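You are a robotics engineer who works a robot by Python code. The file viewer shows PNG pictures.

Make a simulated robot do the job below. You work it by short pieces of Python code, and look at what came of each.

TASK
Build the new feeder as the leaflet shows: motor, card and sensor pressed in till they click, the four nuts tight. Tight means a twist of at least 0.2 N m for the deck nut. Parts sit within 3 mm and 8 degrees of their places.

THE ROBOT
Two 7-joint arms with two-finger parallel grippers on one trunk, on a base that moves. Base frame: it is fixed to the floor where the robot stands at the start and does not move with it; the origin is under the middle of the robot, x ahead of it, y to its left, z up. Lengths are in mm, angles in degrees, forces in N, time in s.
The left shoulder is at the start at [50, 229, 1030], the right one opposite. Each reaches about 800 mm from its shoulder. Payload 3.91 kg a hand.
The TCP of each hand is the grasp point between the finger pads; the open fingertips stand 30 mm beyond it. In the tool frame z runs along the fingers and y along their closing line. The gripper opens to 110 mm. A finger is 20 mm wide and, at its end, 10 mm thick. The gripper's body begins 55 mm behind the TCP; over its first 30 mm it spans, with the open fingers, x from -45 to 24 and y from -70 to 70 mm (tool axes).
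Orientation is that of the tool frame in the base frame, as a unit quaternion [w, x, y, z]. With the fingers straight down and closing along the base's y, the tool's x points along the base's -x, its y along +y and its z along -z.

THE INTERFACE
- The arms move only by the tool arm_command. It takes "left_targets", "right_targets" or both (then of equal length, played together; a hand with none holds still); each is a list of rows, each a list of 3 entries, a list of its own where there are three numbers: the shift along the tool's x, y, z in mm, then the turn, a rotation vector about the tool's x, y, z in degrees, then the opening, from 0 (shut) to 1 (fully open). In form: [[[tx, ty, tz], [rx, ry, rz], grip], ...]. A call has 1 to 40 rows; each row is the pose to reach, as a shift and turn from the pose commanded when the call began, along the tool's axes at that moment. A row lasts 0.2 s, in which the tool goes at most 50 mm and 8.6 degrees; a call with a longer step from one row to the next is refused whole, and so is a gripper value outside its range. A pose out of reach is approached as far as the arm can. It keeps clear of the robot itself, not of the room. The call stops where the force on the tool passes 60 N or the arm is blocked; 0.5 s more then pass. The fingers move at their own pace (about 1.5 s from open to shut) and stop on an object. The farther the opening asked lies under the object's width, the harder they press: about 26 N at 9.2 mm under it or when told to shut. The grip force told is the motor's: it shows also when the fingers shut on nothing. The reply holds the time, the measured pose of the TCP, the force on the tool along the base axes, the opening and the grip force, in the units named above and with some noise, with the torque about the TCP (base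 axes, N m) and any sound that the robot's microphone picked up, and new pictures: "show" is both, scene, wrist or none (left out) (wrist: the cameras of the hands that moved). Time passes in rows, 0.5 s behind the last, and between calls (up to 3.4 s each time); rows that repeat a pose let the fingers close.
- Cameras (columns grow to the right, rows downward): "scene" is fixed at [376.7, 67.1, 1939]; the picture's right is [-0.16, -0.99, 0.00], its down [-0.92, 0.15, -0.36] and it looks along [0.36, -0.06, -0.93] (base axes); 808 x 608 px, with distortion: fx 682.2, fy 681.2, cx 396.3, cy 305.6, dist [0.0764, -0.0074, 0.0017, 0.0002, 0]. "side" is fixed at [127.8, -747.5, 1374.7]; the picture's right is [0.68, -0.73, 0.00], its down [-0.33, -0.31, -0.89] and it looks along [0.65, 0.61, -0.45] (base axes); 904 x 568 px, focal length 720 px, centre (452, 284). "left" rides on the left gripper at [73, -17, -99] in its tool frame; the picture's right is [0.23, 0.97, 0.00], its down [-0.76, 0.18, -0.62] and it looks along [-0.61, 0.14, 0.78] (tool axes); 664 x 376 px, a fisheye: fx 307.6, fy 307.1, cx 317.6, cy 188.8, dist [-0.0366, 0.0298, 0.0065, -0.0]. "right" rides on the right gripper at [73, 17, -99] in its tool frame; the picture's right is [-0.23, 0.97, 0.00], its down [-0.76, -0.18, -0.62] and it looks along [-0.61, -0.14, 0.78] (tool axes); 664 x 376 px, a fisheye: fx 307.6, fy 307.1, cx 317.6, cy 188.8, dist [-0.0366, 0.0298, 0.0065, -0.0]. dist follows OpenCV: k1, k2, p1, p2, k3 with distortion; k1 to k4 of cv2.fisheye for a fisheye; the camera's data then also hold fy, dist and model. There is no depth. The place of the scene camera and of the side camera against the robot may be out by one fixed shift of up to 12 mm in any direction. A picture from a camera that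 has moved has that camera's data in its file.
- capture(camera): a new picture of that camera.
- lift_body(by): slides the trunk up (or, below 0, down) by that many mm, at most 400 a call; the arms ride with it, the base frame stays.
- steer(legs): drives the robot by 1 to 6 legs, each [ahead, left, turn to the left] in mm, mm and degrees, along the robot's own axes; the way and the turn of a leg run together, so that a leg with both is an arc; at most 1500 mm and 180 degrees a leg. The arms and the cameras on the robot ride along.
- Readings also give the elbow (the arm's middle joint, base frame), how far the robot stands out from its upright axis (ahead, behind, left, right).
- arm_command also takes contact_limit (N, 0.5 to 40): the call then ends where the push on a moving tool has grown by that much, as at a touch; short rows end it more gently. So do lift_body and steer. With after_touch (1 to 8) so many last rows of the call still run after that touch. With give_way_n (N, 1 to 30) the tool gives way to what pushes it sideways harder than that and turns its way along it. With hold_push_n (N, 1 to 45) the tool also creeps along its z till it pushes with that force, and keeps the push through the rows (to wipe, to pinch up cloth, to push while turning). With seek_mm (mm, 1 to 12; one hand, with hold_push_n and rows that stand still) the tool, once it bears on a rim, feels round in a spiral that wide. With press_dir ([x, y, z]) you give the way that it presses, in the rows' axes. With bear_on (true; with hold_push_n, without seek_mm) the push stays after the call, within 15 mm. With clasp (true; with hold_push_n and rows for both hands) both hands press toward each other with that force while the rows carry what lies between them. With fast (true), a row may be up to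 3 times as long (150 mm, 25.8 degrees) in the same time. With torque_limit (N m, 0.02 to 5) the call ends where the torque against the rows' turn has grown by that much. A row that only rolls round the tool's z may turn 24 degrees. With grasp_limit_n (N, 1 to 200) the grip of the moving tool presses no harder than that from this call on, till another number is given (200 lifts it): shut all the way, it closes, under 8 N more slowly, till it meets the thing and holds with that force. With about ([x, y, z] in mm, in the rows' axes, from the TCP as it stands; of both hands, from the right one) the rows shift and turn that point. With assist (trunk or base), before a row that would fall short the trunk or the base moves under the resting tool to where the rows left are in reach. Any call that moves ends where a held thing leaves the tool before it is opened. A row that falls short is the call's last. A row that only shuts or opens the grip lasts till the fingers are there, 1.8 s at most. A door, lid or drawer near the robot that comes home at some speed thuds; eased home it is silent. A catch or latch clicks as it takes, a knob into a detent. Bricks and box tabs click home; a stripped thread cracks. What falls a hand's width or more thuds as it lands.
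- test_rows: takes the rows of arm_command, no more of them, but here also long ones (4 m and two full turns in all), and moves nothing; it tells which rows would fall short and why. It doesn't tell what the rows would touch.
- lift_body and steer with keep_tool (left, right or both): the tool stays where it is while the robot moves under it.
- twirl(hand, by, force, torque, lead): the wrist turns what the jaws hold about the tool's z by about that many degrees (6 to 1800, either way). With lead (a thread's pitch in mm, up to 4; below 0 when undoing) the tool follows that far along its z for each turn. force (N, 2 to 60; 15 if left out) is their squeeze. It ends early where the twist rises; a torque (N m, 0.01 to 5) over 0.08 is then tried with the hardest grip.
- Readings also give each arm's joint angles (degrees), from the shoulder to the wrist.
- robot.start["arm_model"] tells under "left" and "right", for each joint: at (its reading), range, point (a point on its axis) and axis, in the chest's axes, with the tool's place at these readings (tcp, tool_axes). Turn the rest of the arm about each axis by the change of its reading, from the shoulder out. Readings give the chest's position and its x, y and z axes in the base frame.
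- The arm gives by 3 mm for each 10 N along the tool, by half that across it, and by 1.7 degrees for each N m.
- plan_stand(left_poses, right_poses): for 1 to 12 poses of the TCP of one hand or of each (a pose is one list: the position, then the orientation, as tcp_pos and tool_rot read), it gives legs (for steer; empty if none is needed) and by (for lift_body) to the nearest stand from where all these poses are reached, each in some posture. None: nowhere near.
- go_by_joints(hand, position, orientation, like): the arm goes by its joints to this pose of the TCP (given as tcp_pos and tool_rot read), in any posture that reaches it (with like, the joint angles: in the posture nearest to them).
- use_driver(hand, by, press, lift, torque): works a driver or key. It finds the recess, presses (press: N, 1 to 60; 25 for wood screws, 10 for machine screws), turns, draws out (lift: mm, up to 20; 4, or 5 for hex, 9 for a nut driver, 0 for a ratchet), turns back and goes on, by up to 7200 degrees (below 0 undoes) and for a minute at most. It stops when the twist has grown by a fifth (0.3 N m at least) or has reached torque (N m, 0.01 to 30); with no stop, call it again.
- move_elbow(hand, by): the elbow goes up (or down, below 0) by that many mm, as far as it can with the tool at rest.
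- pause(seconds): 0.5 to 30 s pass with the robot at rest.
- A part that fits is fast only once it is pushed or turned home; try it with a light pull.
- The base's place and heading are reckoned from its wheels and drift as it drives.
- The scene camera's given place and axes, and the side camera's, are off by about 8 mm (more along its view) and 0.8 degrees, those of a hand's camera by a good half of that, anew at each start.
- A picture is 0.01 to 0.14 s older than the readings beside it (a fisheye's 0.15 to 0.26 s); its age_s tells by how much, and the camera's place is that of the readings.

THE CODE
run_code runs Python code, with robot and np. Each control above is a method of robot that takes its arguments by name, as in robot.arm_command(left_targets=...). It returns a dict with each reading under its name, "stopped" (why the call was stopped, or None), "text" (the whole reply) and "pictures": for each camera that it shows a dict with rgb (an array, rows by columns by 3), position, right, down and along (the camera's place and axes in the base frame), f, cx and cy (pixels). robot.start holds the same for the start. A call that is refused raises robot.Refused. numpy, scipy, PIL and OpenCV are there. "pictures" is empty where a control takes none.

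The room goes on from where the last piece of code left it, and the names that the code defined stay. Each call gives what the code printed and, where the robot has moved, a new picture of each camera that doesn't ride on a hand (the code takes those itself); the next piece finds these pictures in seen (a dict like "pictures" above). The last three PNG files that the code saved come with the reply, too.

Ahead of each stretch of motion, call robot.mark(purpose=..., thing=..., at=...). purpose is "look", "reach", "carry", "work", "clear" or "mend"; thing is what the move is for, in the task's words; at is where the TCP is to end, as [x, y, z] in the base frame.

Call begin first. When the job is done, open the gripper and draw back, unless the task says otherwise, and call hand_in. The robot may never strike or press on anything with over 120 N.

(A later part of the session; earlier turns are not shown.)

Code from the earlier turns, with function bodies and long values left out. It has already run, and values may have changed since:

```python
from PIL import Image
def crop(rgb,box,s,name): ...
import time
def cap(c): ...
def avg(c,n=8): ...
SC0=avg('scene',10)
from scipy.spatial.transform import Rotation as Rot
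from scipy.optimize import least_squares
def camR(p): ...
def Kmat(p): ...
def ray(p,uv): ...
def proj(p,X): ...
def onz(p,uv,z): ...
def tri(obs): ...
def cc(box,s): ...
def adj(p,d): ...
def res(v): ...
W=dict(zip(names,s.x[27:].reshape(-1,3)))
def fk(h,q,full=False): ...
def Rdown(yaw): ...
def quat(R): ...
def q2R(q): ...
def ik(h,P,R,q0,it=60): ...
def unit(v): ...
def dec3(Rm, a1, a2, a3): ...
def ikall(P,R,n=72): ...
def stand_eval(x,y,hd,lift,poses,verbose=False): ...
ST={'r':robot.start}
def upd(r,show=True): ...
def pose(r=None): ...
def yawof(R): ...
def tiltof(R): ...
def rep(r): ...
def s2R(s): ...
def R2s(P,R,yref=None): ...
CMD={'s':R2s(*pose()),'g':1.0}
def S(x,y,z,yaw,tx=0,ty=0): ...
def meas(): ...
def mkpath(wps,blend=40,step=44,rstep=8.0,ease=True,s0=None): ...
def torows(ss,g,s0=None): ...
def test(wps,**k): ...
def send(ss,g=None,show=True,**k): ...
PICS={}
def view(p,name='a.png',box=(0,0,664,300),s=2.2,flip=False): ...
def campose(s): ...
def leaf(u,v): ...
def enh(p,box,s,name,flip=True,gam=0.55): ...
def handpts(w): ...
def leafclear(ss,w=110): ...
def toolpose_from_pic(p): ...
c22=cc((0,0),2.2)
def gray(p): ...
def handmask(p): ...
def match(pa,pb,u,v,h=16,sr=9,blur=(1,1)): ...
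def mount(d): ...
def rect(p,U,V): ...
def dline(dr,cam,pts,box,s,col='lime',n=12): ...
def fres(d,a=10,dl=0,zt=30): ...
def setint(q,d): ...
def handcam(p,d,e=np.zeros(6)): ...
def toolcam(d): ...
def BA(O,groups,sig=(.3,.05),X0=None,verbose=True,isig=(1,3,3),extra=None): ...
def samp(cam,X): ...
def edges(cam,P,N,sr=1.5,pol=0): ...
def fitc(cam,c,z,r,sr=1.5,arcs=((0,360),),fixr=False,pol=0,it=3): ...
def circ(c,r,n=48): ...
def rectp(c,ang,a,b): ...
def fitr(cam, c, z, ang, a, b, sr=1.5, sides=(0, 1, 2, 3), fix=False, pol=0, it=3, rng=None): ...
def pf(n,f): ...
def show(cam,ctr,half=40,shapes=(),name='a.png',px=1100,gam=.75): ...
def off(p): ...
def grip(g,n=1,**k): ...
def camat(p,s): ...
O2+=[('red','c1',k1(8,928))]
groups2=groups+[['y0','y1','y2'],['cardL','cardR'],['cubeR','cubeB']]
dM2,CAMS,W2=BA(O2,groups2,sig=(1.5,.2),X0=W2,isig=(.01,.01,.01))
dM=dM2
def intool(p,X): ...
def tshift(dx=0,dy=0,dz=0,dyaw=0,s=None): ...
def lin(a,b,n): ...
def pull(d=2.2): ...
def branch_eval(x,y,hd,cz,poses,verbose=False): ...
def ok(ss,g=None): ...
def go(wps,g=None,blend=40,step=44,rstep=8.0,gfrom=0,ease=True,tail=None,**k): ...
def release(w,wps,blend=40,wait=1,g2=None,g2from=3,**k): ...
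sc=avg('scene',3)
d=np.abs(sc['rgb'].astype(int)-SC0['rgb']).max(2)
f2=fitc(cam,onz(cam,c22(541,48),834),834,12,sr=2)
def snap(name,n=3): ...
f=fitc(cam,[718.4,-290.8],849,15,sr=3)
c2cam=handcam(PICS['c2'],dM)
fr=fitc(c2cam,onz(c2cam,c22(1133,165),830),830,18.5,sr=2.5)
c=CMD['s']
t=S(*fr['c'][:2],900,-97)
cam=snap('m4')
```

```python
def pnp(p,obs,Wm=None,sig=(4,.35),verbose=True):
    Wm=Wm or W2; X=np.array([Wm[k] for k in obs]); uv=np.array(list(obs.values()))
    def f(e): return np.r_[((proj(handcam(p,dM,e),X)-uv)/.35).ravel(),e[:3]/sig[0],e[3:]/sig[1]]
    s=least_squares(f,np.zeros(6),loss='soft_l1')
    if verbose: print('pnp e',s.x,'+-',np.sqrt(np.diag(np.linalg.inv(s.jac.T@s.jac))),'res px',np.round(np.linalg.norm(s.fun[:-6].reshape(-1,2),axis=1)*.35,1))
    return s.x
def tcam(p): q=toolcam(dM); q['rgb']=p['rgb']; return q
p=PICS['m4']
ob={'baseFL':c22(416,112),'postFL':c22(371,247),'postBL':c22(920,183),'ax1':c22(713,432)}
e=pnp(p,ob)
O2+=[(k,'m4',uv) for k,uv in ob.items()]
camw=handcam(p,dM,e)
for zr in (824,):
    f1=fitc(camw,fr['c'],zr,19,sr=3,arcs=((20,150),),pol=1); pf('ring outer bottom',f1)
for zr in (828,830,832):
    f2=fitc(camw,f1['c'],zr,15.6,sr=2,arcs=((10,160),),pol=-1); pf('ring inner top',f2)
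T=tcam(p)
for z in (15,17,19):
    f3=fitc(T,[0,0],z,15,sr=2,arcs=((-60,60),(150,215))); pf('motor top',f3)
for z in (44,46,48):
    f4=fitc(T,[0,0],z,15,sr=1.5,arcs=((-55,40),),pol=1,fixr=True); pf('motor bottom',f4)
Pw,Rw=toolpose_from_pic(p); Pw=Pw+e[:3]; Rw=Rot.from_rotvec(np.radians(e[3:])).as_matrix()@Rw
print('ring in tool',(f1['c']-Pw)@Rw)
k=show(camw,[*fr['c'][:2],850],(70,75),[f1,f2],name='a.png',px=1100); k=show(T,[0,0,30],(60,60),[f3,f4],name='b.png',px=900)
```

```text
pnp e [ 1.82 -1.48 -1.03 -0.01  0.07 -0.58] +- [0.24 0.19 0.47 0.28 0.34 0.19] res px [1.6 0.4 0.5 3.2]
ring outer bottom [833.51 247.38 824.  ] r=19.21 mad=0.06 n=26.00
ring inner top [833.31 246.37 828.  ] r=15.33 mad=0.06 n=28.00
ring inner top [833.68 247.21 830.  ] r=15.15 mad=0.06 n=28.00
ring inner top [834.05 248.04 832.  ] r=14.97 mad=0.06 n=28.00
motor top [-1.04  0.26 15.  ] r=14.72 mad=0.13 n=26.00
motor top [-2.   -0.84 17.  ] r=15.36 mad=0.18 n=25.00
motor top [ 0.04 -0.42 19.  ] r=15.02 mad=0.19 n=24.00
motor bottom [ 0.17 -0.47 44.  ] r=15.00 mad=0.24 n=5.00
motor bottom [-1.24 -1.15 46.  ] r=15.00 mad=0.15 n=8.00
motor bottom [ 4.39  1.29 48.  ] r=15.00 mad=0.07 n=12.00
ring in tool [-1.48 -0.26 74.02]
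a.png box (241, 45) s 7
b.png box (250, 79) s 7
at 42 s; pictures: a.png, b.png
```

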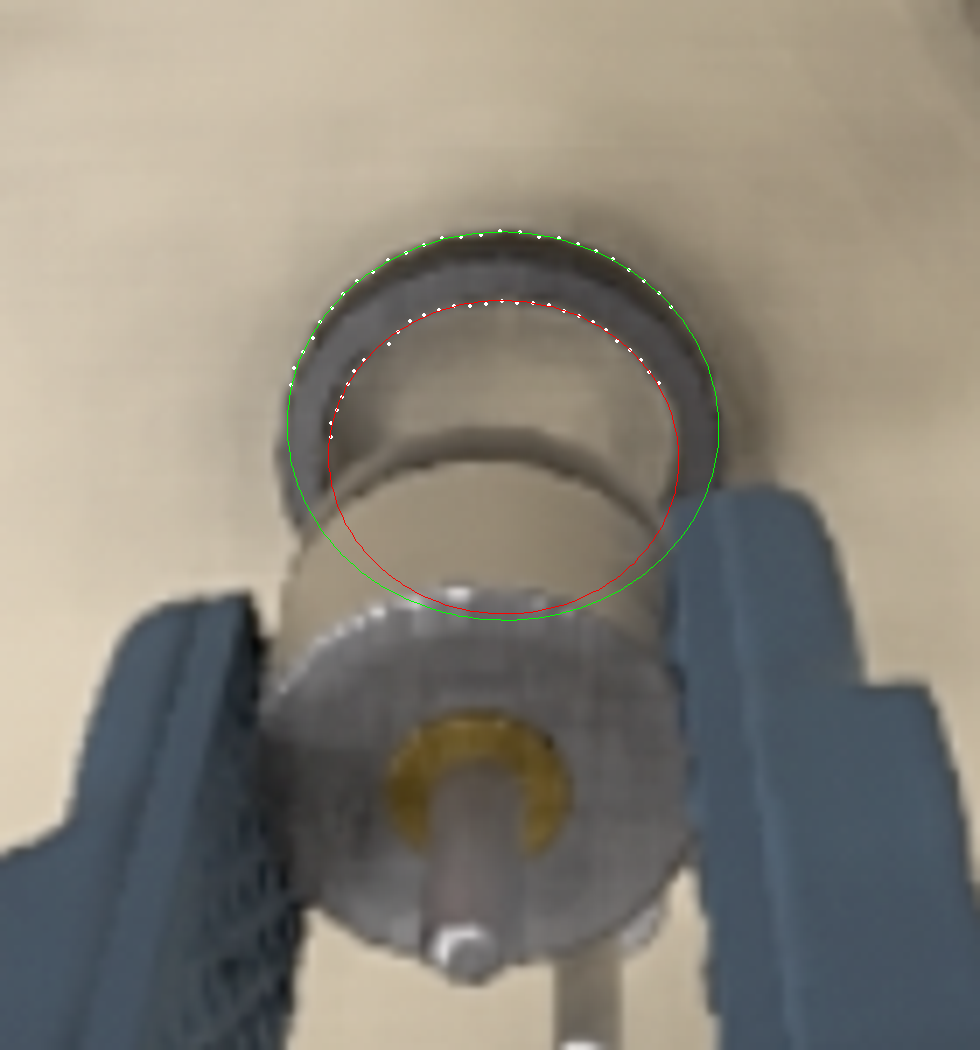

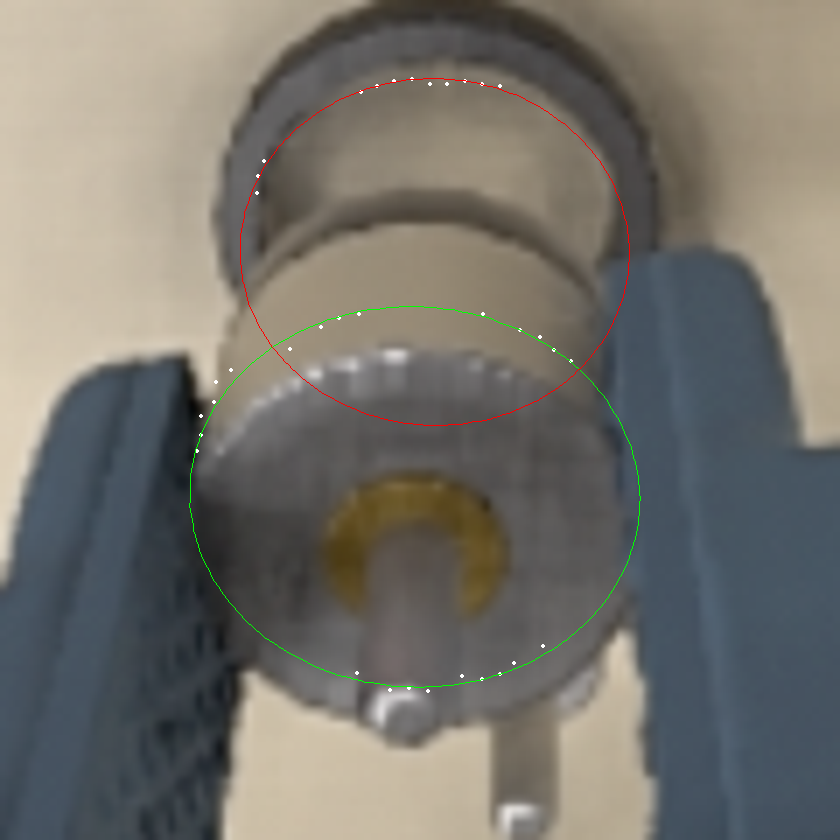

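```python
kb=cc((245,46),8)
for z in (13,15,17,19):
    c0=onz(T,kb(513,880),z); f3=fitc(T,c0,z,15,sr=1.5,arcs=((-60,60),(150,215))); pf('motor top',f3)
for z in (42,44,46,48):
    c0=onz(T,kb(530,482),z)-[15,0,0]; f4=fitc(T,c0,z,15,sr=1,arcs=((-55,40),),pol=1,fixr=True); pf('motor bottom',f4)
    c0=onz(T,kb(530,516),z-6)-[15,0,0]; f5=fitc(T,c0,z-6,15,sr=1,arcs=((-55,40),),pol=-1,fixr=True); pf('  body bottom',f5)
print([onz(T,kb(497,1080),z) for z in (-4,-2,0,2)])
k=show(T,[0,0,30],(60,60),[f3,f4,f5],name='b.png',px=1000)
for nm in ('m2','m3'):
    q=PICS[nm]; Tq=tcam(q)
    for dz in (-3,0,3):
        z=q['tp'][2]-849+dz; c0=onz(Tq,{'m2':cc((254,66),7)(422,345),'m3':cc((242,84),7)(472,500)}[nm],z); pf(nm,fitc(Tq,c0,z,15,sr=1.5,arcs=((-100,100),(150,215))))
```

```text
motor top [ 0.22  0.62 13.  ] r=14.47 mad=0.13 n=26.00
motor top [-1.04  0.26 15.  ] r=14.72 mad=0.13 n=26.00
motor top [-2.3 -0.1 17. ] r=14.99 mad=0.14 n=28.00
motor top [-3.57 -0.45 19.  ] r=15.22 mad=0.13 n=26.00
motor bottom [-1.89 -0.06 42.  ] r=15.00 mad=0.19 n=18.00
  body bottom [-1.79 -0.73 36.  ] r=15.00 mad=0.05 n=18.00
motor bottom [-2.7  -0.39 44.  ] r=15.00 mad=0.16 n=18.00
  body bottom [-2.64 -1.12 38.  ] r=15.00 mad=0.04 n=17.00
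motor bottom [-3.52 -0.71 46.  ] r=15.00 mad=0.14 n=17.00
  body bottom [-3.5  -1.48 40.  ] r=15.00 mad=0.05 n=17.00
motor bottom [-4.33 -1.06 48.  ] r=15.00 mad=0.14 n=17.00
  body bottom [-4.35 -1.83 42.  ] r=15.00 mad=0.06 n=17.00
[array([ 0.36, -0.47, -4.  ]), array([-1.12, -0.91, -2.  ]), array([-2.59, -1.35,  0.  ]), array([-4.07, -1.79,  2.  ])]
b.png box (250, 79) s 8
m2 [ 2.28  1.94 50.96] r=14.85 mad=0.12 n=42.00
m2 [ 0.9   1.56 53.96] r=15.14 mad=0.12 n=42.00
m2 [-0.48  1.18 56.96] r=15.43 mad=0.12 n=42.00
m3 [-0.2  -0.23 14.19] r=15.01 mad=0.07 n=39.00
m3 [-2.08 -0.78 17.19] r=15.40 mad=0.07 n=39.00
m3 [-3.97 -1.34 20.19] r=15.78 mad=0.07 n=38.00
at 42 s; pictures: b.png
```

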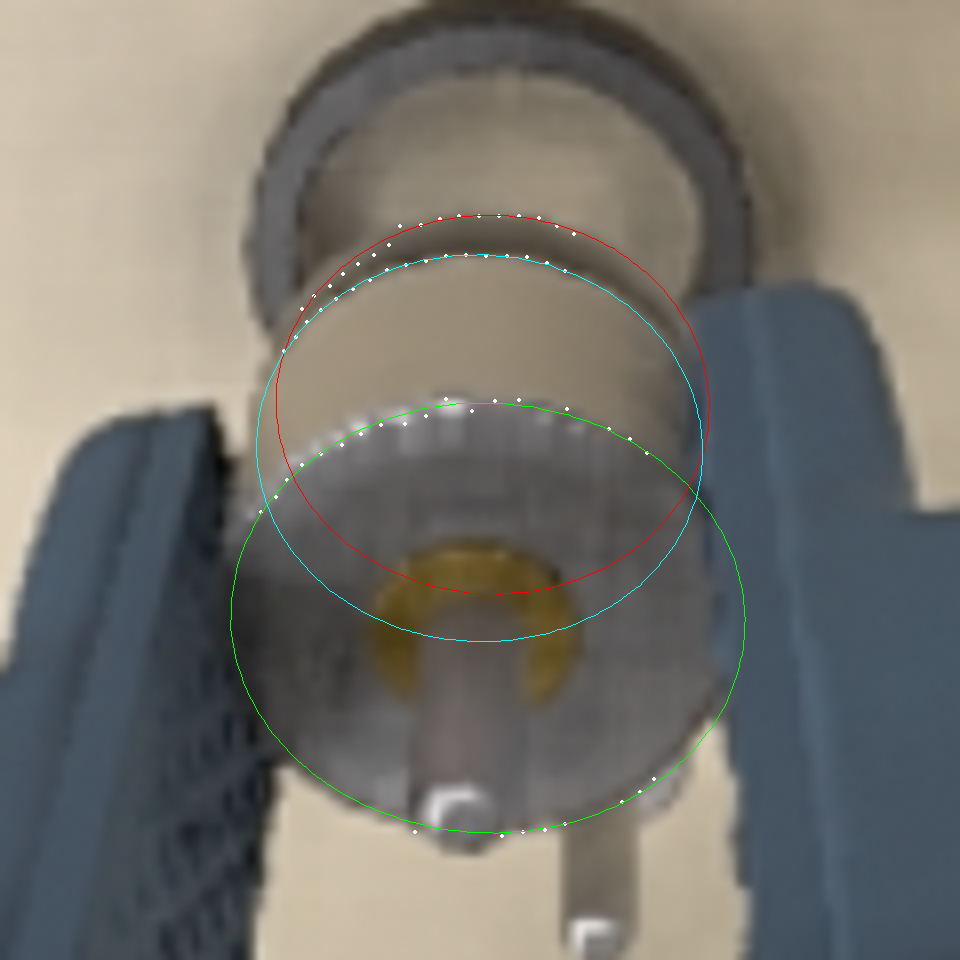

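```python
def seek(F,mm=3,**k):
    y=CMD['s'][3]; r=send([CMD['s']]*3,hold_push_n=F,seek_mm=mm,**k); CMD['s'][3:]=[y,0,0]; return r
t=tshift(-.1,.2,-21)
robot.mark(purpose='work',thing='motor',at=(t[:3]-[0,0,10]).tolist())
go([t],step=12)
r=seek(22,3)
cam=snap('m5'); k=show(tcam(cam),[0,0,30],(60,60),[],name='b.png',px=900)
```

```text
t=43.1 P=[835.6 250.3 878.9] yaw=-96.9 tilt=[-0.16  0.01] F=[ 0.2  0.  -0.4] T=[ 0.    0.   -0.04] w=28.0 gf=26.2 q=[  79   15  -85   68 -100   88   -4] cz=1139.6 right joints allow a turn about the tool's z of: [180.0, -160.0]
t=46.1 P=[835.3 249.1 867.6] yaw=-97.0 tilt=[-0.17 -0.15] F=[-3.1 -3.7  2.3] T=[ 0.   -0.03 -0.02] w=28.0 gf=25.9 q=[  78   15  -86   68 -101   87   -5] cz=1139.3 right joints allow a turn about the tool's z of: [180.0, -160.0] the right tool went since the first touch: [-0.5, -0.4, -0.8] heard: snap stopped in row 3 (right hand): it sank and bears again, or is held from two sides; the commanded pose is now the measured one
STOPPED stopped in row 3 (right hand): it sank and bears again, or is held from two sides; the commanded pose is now the measured one
m5 pic [834.06 248.89 867.31 -96.86  -0.28  -0.07] -cmd [-1.24 -0.21 -0.29  0.14] -read [-1.24 -0.21 -0.29]
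b.png box (250, 79) s 7
at 46 s; pictures: scene, side, b.png
```

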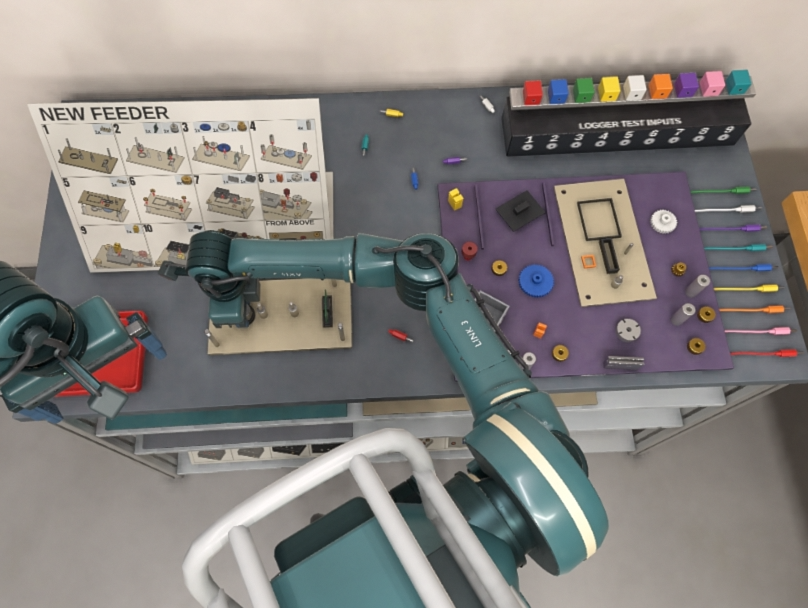

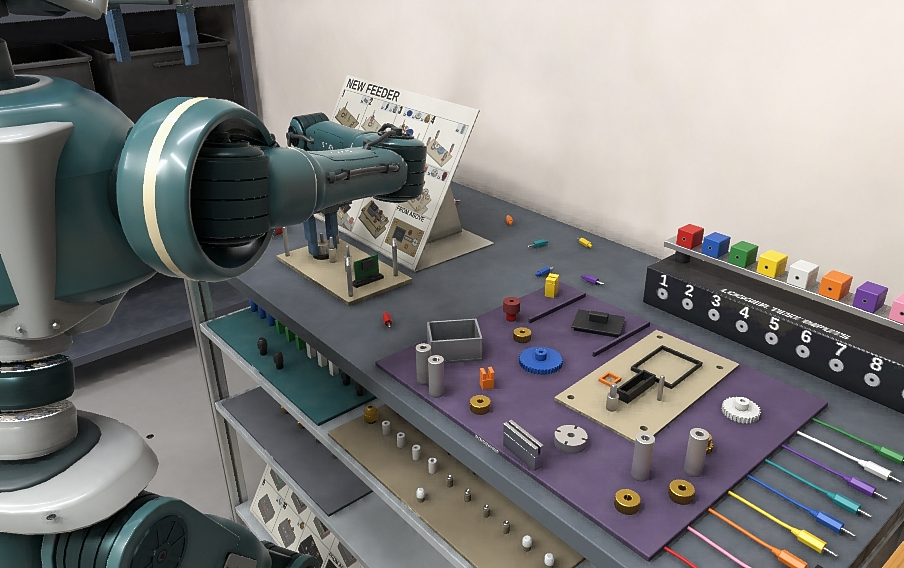

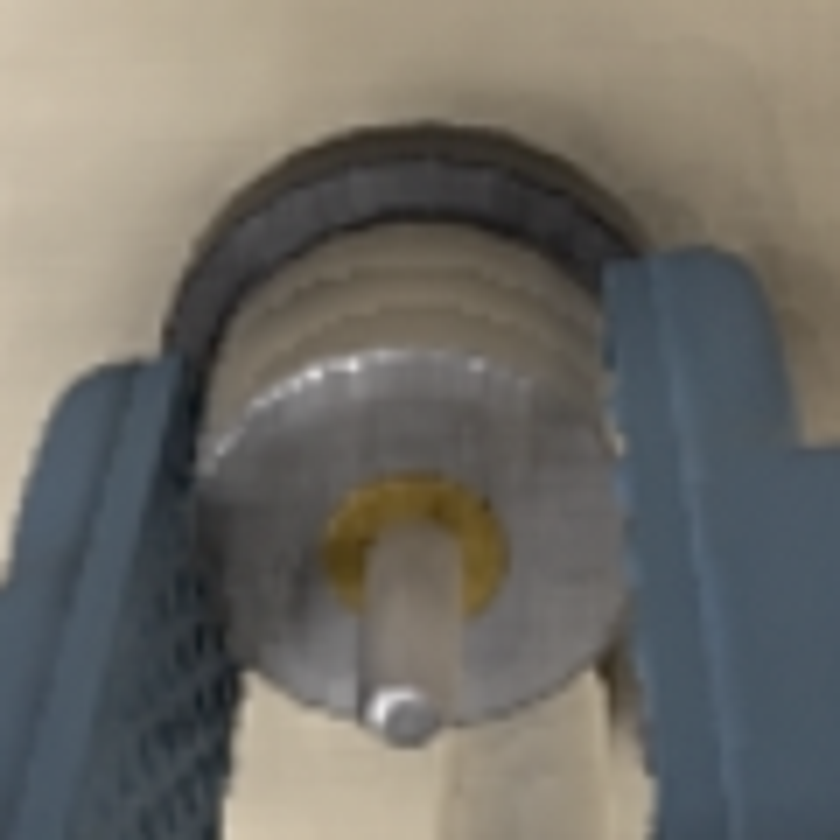

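```python
robot.mark(purpose='work',thing='motor',at=[835,249,870])
z0=pose()[0][2]; r=pull(2.2)
held=r['right_contact_force'][2]<-1.5 and pose()[0][2]-z0<1.2; print('held',held)
if held:
    c=CMD['s']; t=S(816,-260,895,-97)
    robot.mark(purpose='clear',thing='motor',at=(c[:3]+[0,0,70]).tolist())
    robot.mark(purpose='reach',thing='blue gear',at=t[:3].tolist())
    release(42,[c+[0,0,80,0,0,0],S(840,-40,950,-97),t+[0,0,30,0,0,0],t],blend=[25,120,25],g2=30,g2from=6)
    cam=snap('b0'); view(cam,'a.png'); k=show(cam,[816,-260,832],(75,70),[],name='b.png',px=1200)
```

```text
t=46.9 P=[835.3 249.1 867.6] yaw=-97.0 tilt=[-0.17 -0.15] F=[-3.3 -3.1 -1.5] T=[ 0.04 -0.07  0.  ] w=28.0 gf=26.5 q=[  78   15  -86   68 -101   87   -4] cz=1139.6 right joints allow a turn about the tool's z of: [180.0, -160.0]
held False
at 47 s; pictures: scene, side
```

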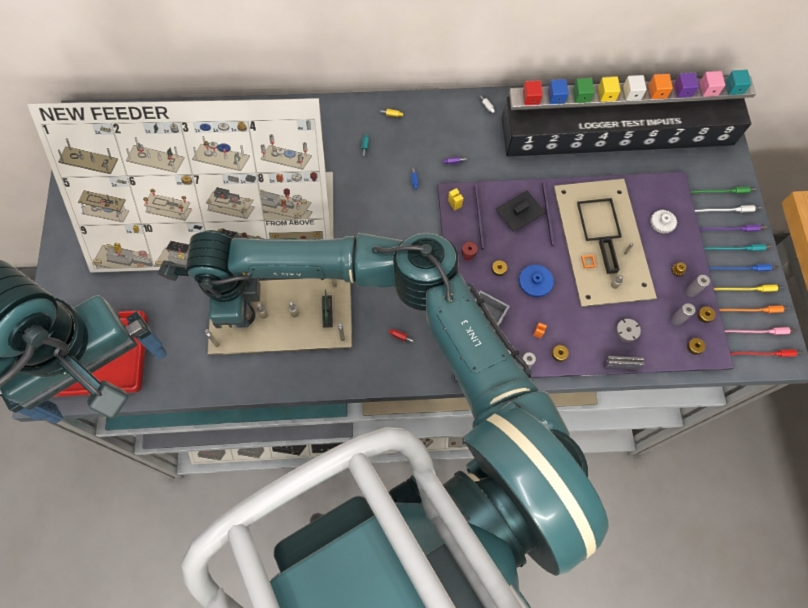

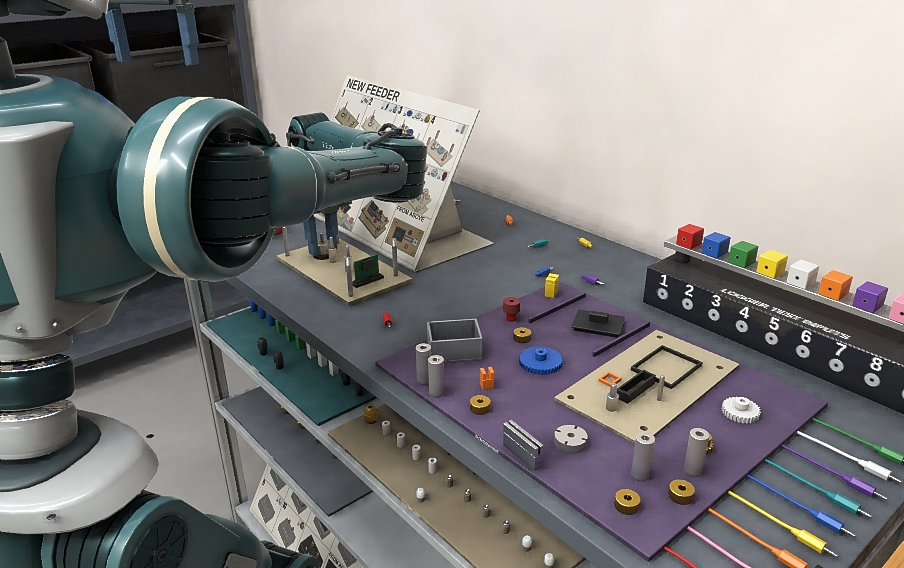

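```python
robot.mark(purpose='work',thing='motor',at=[835,249,871])
r=pull(1.6)
held=r['right_contact_force'][2]<-3 and pose()[0][2]-z0<1.2; print('held',held)
if held:
    c=CMD['s']; t=S(816,-260,895,-97)
    robot.mark(purpose='clear',thing='motor',at=(c[:3]+[0,0,70]).tolist())
    robot.mark(purpose='reach',thing='blue gear',at=t[:3].tolist())
    release(42,[c+[0,0,80,0,0,0],S(840,-40,950,-97),t+[0,0,30,0,0,0],t],blend=[25,120,25],g2=30,g2from=6)
    cam=snap('b0'); view(cam,'a.png'); k=show(cam,[816,-260,832],(75,70),[],name='b.png',px=1200)
```

```text
t=47.8 P=[835.3 249.1 867.6] yaw=-97.0 tilt=[-0.17 -0.15] F=[-2.6 -1.6 -4.8] T=[ 0.08 -0.06  0.  ] w=28.0 gf=26.2 q=[  78   15  -86   68 -101   87   -4] cz=1139.1 right joints allow a turn about the tool's z of: [180.0, -160.0]
held True
t=52.3 P=[ 816.  -260.8  895.6] yaw=-97.0 tilt=[-0.17 -0.15] F=[0.8 0.  0.2] T=[-0.03 -0.02 -0.02] w=30.5 gf=0.1 q=[ 72 101 -84 109 -91  78 -49] cz=1137.4 right joints allow a turn about the tool's z of: [220.0, -120.0]
b0 pic [ 815.12 -262.17  894.07  -96.95   -0.22    0.01] -cmd [-0.88 -2.17 -0.93  0.05] -read [-0.88 -1.37 -1.53]
b.png box (237, 38) s 8
at 52 s; pictures: scene, side, a.png, b.png
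```

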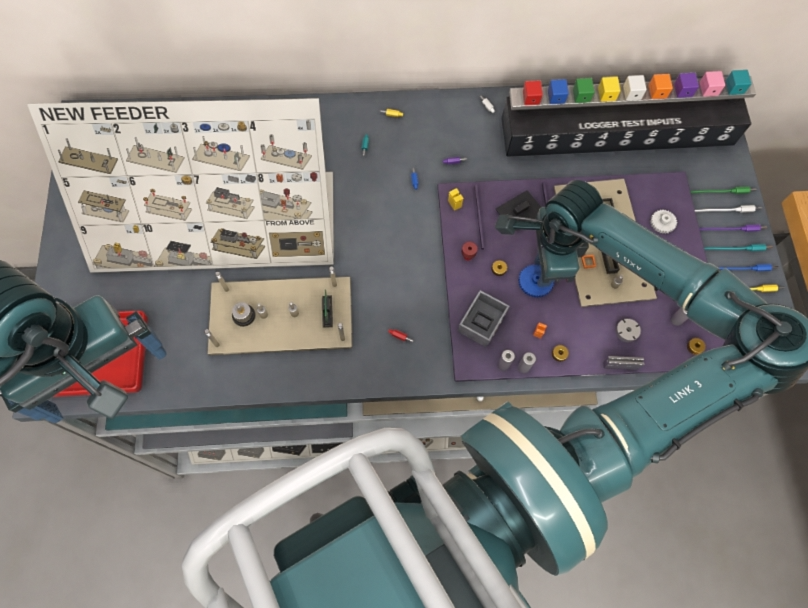

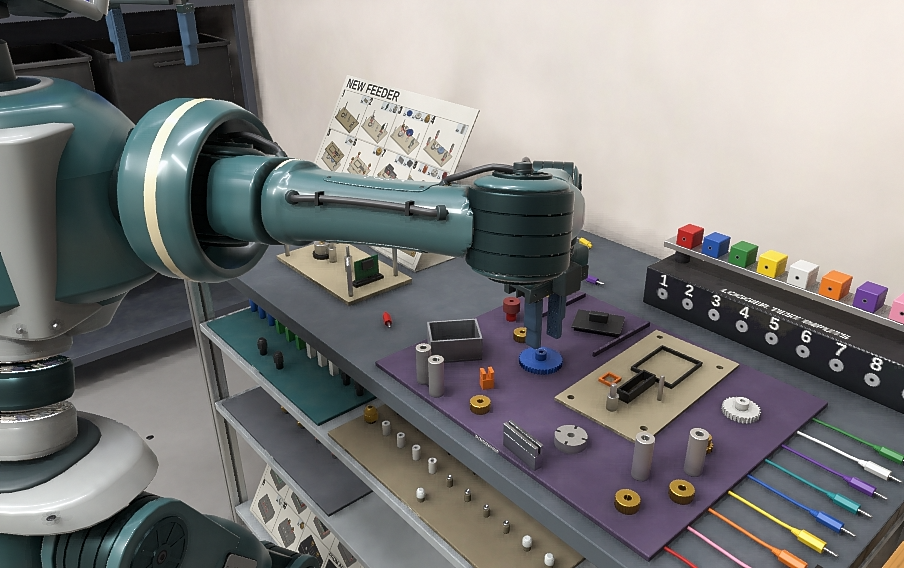

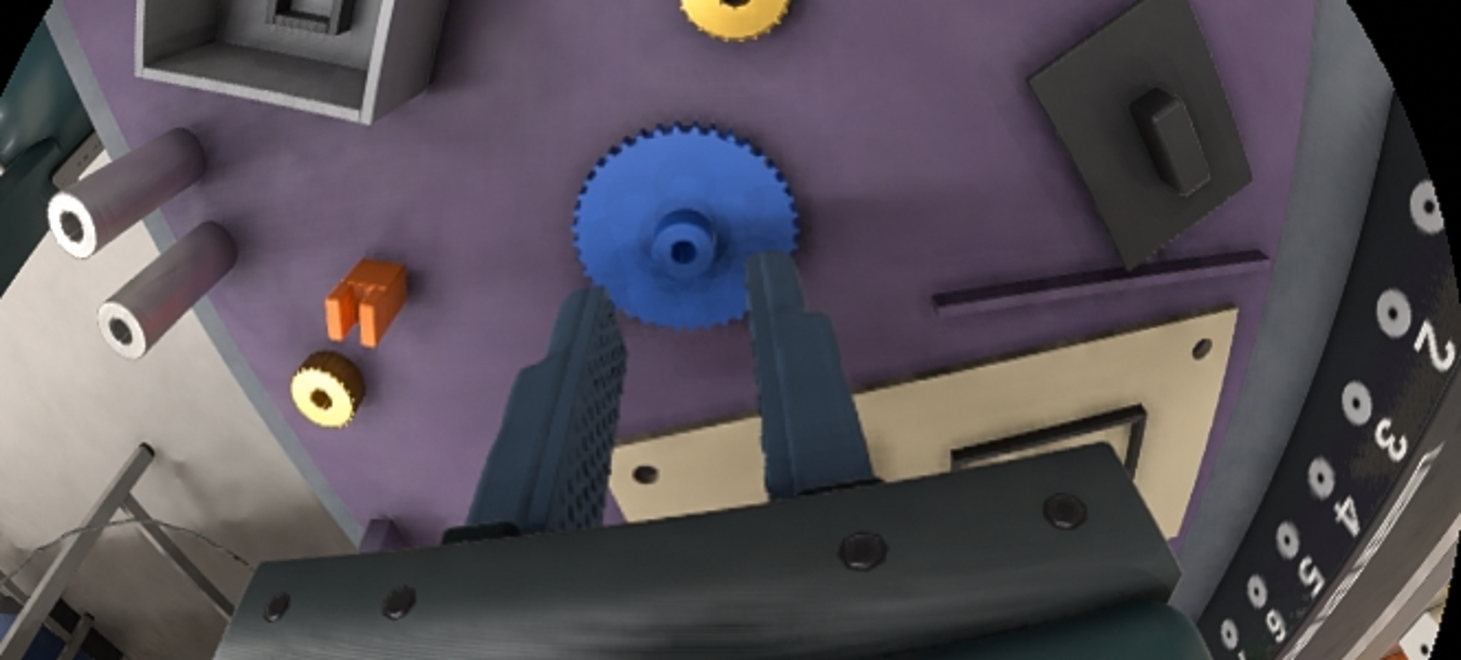

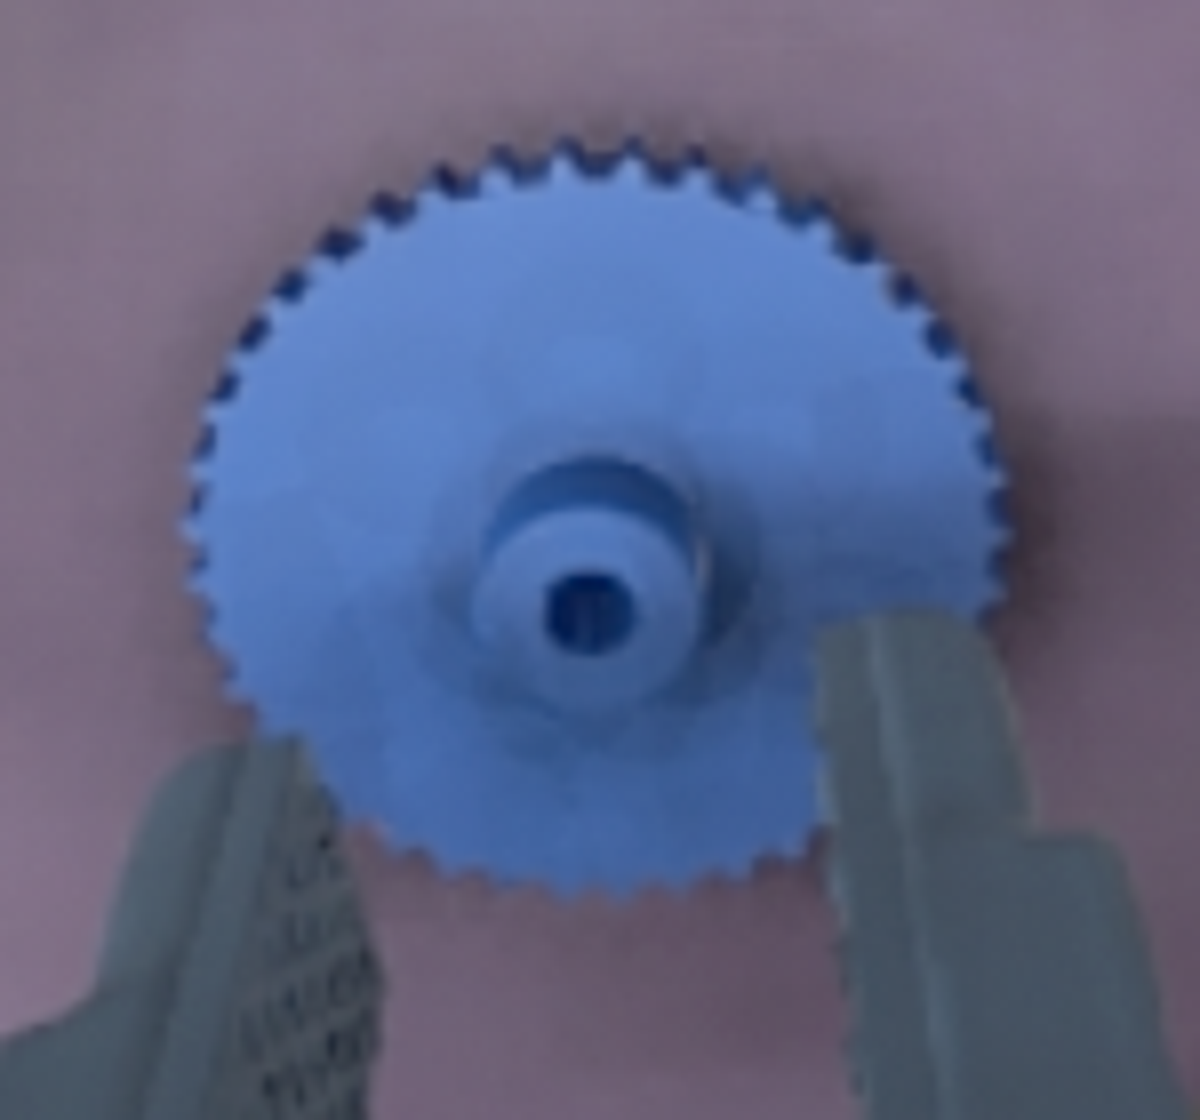

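```python
O2+=[(kk,'b0',c22(*uv)) for kk,uv in dict(sp1=(72,227),sp2=(121,328),nut2=(321,399),hopC=(137,75),hopB=(367,123),deckh4=(645,474),deckh1=(1201,349),deckc1=(1238,308)).items()]+[('blue','b0',k(590,613))]
O2+=[(kk,'m0',c22(*uv)) for kk,uv in dict(nut2=(537,137),blue=(965,51),deckh1=(1283,256),deckh2=(1207,429),deckc1=(1311,227),wheel=(680,418),motor=(634,337)).items()]
O2+=[(kk,'m1',c22(*uv)) for kk,uv in dict(nut2=(541,48),deckh4=(937,183),deckh3=(989,424),deckc4=(881,147),wheel=(760,382),white=(1217,488),pin2=(1038,373),pin=(1181,412),deckh2=(1340,335)).items()]
t0=time.time()
dM2,CAMS,W2=BA(O2,groups2,sig=(2.,.3),X0=W2,isig=(.01,.01,.01)); print(time.time()-t0)
for kk in W2:
    if kk[0] not in 'Ly': print(kk,W2[kk],end='; ')
```

```text
mount [-0.4   4.19 -4.45  0.46 -0.38 -0.42  0.   -0.   -0.  ] +- [0.36 0.26 0.74 0.07 0.13 0.1  0.01 0.01 0.01] cost 127.7 fp [ 9.47  0.52 30.02] 2
sc 96 rms 0.29 [ 1.33  3.08 -1.33 -0.15  0.02 -0.34] [('cardR', 1.3)]
sd 45 rms 0.42 [-3.38  7.28  4.9  -0.1   0.01 -0.34] [('hopC', 1.5)]
b0 9 rms 0.21 [-0.43 -1.06  1.02  0.16  0.15 -0.12] []
c0 22 rms 0.52 [ 1.47  1.47 -1.28 -0.02 -0.15  0.48] [('hopB', 1.8)]
c1 7 rms 0.13 [ 1.63  1.63 -0.22 -0.01 -0.16 -0.36] []
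c2 14 rms 1.02 [-0.16 -0.54 -0.27 -0.01  0.16 -0.44] [('hopA', 1.8), ('blue', 1.9), ('postBL', 2.5)]
m0 7 rms 0.22 [ 0.25  0.7  -1.93  0.18  0.16  0.12] []
m1 9 rms 0.12 [-1.35 -0.75 -2.57 -0.03  0.02 -0.14] []
m4 4 rms 0.26 [ 2.7  -0.92  0.95  0.08  0.08  0.05] []
s0 66 rms 0.34 [-0.26  0.12 -0.09  0.06  0.    0.03] [('leafBR', 1.5)]
s1 12 rms 0.12 [-5.39 -1.49  2.74 -0.64  0.03  0.15] []
s2 50 rms 0.08 [-0.45  0.86  1.48  0.09 -0.14  0.07] []
65.8667540550232
ax1 [830.33 214.42 872.87]; ax2 [824.2  162.3  872.82]; baseBR [877.73  59.2  824.55]; baseFL [776.88 312.19 824.57]; baseFR [748.8   74.05 824.53]; blue [ 814.83 -260.59  841.02]; cardL [ 960.28 -132.97  867.22]; cardR [ 946.03 -177.99  867.37]; cubeB [1109.16 -353.66  928.87]; cubeR [1114.65 -309.27  928.9 ]; deckc1 [ 996.76 -340.29  827.32]; deckc2 [ 988.51 -470.46  827.39]; deckc4 [ 755.47 -326.27  827.38]; deckh1 [ 980.86 -353.95  827.48]; deckh2 [ 963.03 -453.55  827.54]; deckh3 [ 776.18 -442.58  827.48]; deckh4 [ 769.75 -341.61  827.48]; hopA [ 800.23 -154.55  859.38]; hopB [ 764.61 -195.43  859.41]; hopC [ 711.  -149.7  859.5]; hopD [ 746.59 -108.13  859.48]; leafBL [962.55 501.83 820.58]; leafBR [910.03  85.14 820.55]; leafTL [1109.6   480.83 1082.56]; leafTR [1057.35   64.51 1082.59]; logA [1082.47 -273.12  878.69]; logB [1079.93 -269.88  820.91]; matBL [1040.82 -131.48  818.87]; matBR [ 987.19 -588.34  820.1 ]; matFL [662.91 -86.95 819.99]; matFR [ 611.01 -542.82  820.1 ]; motor [ 698.43 -329.56  866.98]; nut1 [ 847.97 -202.59  834.99]; nut2 [ 678.23 -267.11  834.94]; nut3 [ 653.8  -492.05  834.87]; nut4 [ 705.43 -527.32  834.9 ]; pin [ 840.85 -428.25  863.26]; pin2 [ 783.76 -392.59  863.34]; postBL [887.74 272.88 893.68]; postBR [866.36  87.69 893.89]; postFL [789.43 296.08 893.96]; postFR [765.4   87.22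 893.93]; red [ 882.97 -154.36  855.75]; ring1 [1075.48 -305.57  845.66]; rplug [743.39 -29.2  821.79]; sp1 [ 675.01 -170.55  875.12]; sp2 [ 666.13 -202.29  874.99]; sp3 [ 705.36 -478.37  875.03]; sp4 [ 751.18 -518.58  875.05]; wheel [ 698.76 -389.6   835.04]; white [ 890.72 -513.4   840.61];
at 52 s; pictures: none, as the robot has not moved
```

```python
dM=dM2; tc=toolcam(dM); W.update({kk:v for kk,v in W2.items() if kk[0]!='L'}); SCb,SDb=CAMS['sc'],CAMS['sd']
cam=handcam(PICS['b0'],dM)
fh=fitc(cam,onz(cam,k(590,613),840),840,3.2,sr=1); pf('hole',fh)
ft=fitc(cam,fh['c'],840,8,sr=1,arcs=((30,140),)); pf('hub top',ft)
for z in (827,828,829,830): print(z,np.linalg.norm((onz(cam,k(600,457),z)-fh['c'])[:2]))
t=S(*fh['c'][:2],860.5,-97)+off(PICS['b0'])*[.5,.5,.5,0,0,0]; print(t)
robot.mark(purpose='reach',thing='blue gear',at=t[:3].tolist())
go([t+[0,0,18,0,0,0],t],step=18,blend=8,tail=0,g=26/110)
cam=snap('b1'); k=show(tcam(cam),[0,0,28],(85,75),[],name='b.png',px=1200)
```

```text
hole [ 815.33 -259.84  840.  ] r=3.14 mad=0.09 n=72.00
hub top [ 815.48 -259.42  840.  ] r=7.72 mad=0.05 n=22.00
827 6.785022837894525
828 7.183649237341474
829 7.582275691086574
830 7.980902190993683
[ 815.77 -258.76  860.96  -97.      0.      0.  ]
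t=54.0 P=[ 816.6 -257.9  866.2] yaw=-97.0 tilt=[-0.01 -0.16] F=[ 0.3 -0.5  9.3] T=[0.03 0.1  0.03] w=14.9 gf=26.1 q=[ 69  99 -87 108 -92  72 -48] cz=1137.5 right joints allow a turn about the tool's z of: [220.0, -120.0]
b1 pic [ 814.98 -257.65  866.21  -96.9    -0.07   -0.17] -cmd [-0.79  1.11  5.25  0.1 ] -read [-1.62  0.25  0.01]
b.png box (225, 66) s 7
at 54 s; pictures: scene, side, b.png
```

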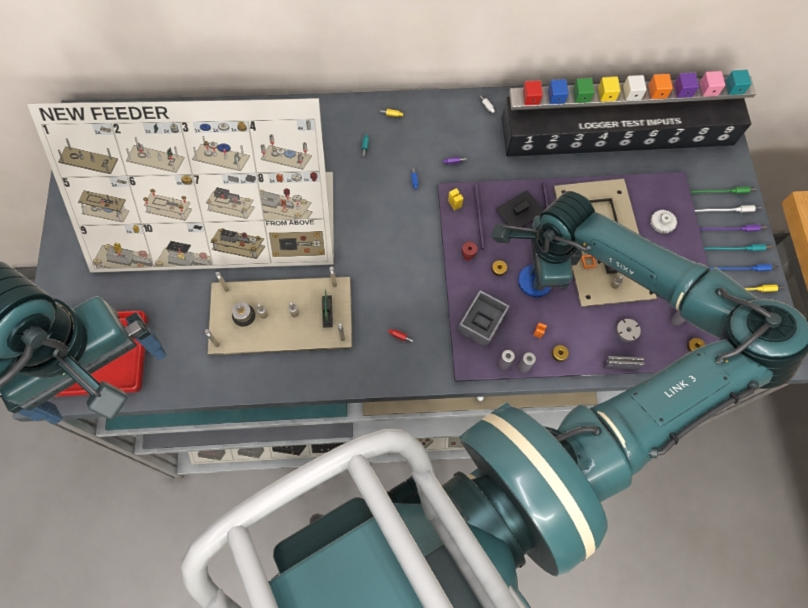

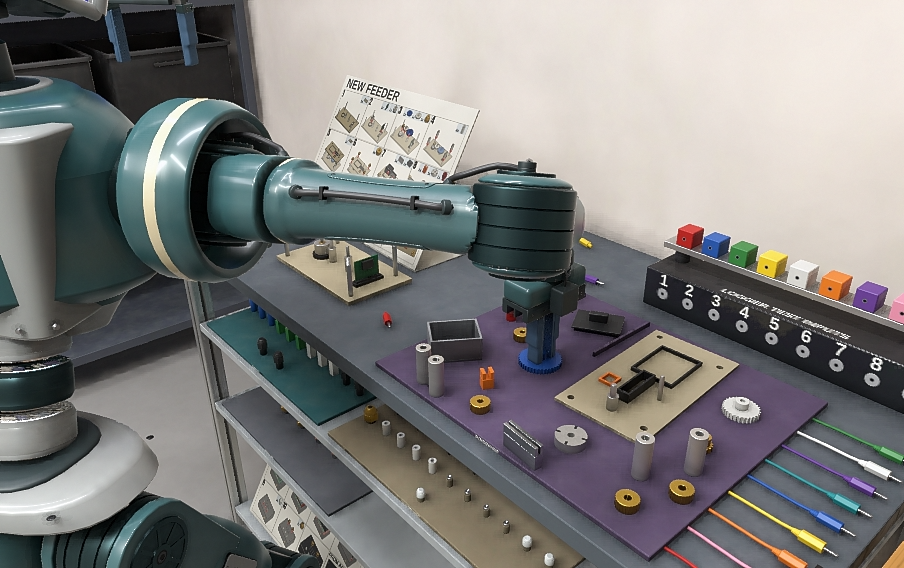

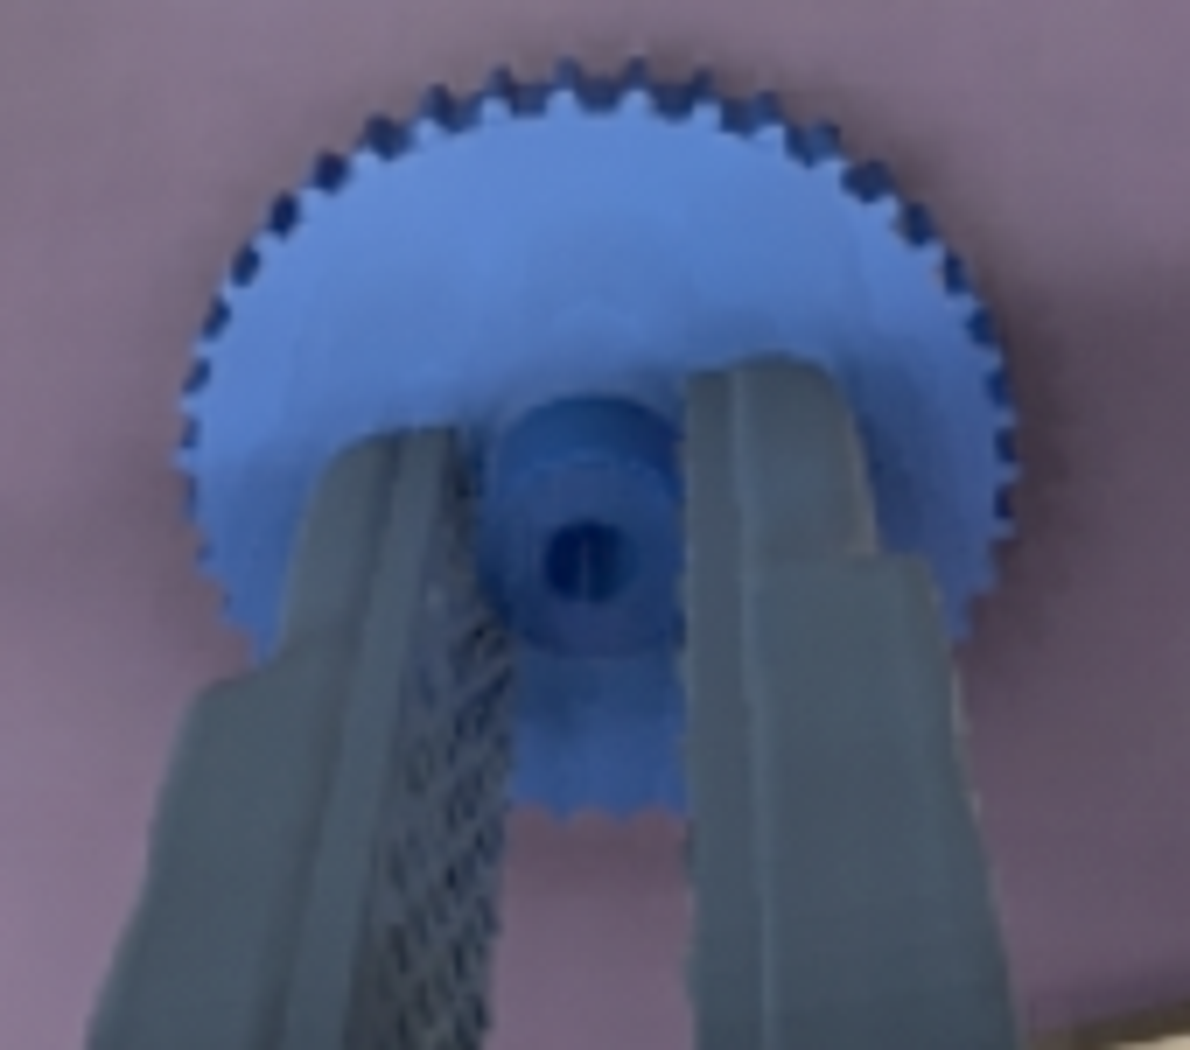

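```python
def unwrap(cam,c,z,r0,r1,n=720):
    th=np.linspace(0,2*np.pi,n,endpoint=False); rr=np.linspace(r0,r1,40)
    return samp(cam,np.array([c[0],c[1],z])+rr[:,None,None]*np.stack([np.cos(th),np.sin(th),0*th],-1)[None])
k0=cc((237,38),8); k1=cc((225,66),7)
T0_=tcam(PICS['b0']); T1=tcam(PICS['b1'])
tips0=[(566,160),(631,160),(183,527),(1015,535),(1005,594),(568,903),(620,903),(190,474)]
tips1=[(566,92),(638,92),(172,460),(1022,470),(1015,527),(560,820),(610,824),(183,405)]
def cfit(X):
    s=least_squares(lambda v:np.linalg.norm(X[:,:2]-v[:2],axis=1)-v[2],[*X[:,:2].mean(0),20]); return s.x
for z in (28,30,32,34,36,38):
    a=cfit(onz(T1,[k1(*u) for u in tips1],z)); b=cfit(onz(T0_,[k0(*u) for u in tips0],z+27.9)); print(z,a,b)
for z in (18,20,22,24,26): print(z,fitc(T1,onz(T1,k1(590,562),z),z,3.1,sr=.8)['c'],fitc(T1,onz(T1,k1(590,562),z),z,3.1,sr=.8)['r'])
```

```text
28 [ 3.15  0.56 29.42] [ 6.09  1.2  29.04]
30 [ 2.08  0.25 29.87] [ 5.24  0.94 29.41]
32 [ 1.01 -0.07 30.32] [ 4.4   0.69 29.77]
34 [-0.07 -0.39 30.77] [ 3.55  0.44 30.14]
36 [-1.14 -0.7  31.22] [ 2.71  0.19 30.51]
38 [-2.21 -1.02 31.67] [ 1.86 -0.07 30.87]
18 [ 3.31  0.48 18.  ] 2.995838242140386
20 [ 2.15  0.13 20.  ] 3.0458361696802583
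22 [ 0.99 -0.21 22.  ] 3.095837689933568
24 [-0.17 -0.55 24.  ] 3.145843204489811
26 [-1.33 -0.89 26.  ] 3.1993720529987018
at 54 s; pictures: none, as the robot has not moved
```

```python
c=CMD['s']; t=S(824.3,161.5,926,-96.75)
robot.mark(purpose='carry',thing='blue gear',at=t[:3].tolist())
go([c+[0,0,92,0,0,0],t+[-3,-25,32,0,0,0],t],blend=[35,25])
cam=snap('b2'); view(cam,'a.png'); k=show(tcam(cam),[20,0,40],(90,90),[],name='b.png',px=1260)
```

```text
t=57.2 P=[825.4 163.2 926. ] yaw=-97.1 tilt=[-0.1  -0.24] F=[ 0.  -0.5 -0.8] T=[ 0.01 -0.02  0.01] w=14.9 gf=26.2 q=[ 81  33 -81  90 -98  94   0] cz=1136.6 right joints allow a turn about the tool's z of: [170.0, -170.0]
b2 pic [825.52 162.24 925.39 -97.02  -0.17  -0.05] -cmd [ 1.22  0.74 -0.61 -0.27] -read [ 0.12 -0.96 -0.61]
b.png box (211, 5) s 7
at 57 s; pictures: scene, side, a.png, b.png
```

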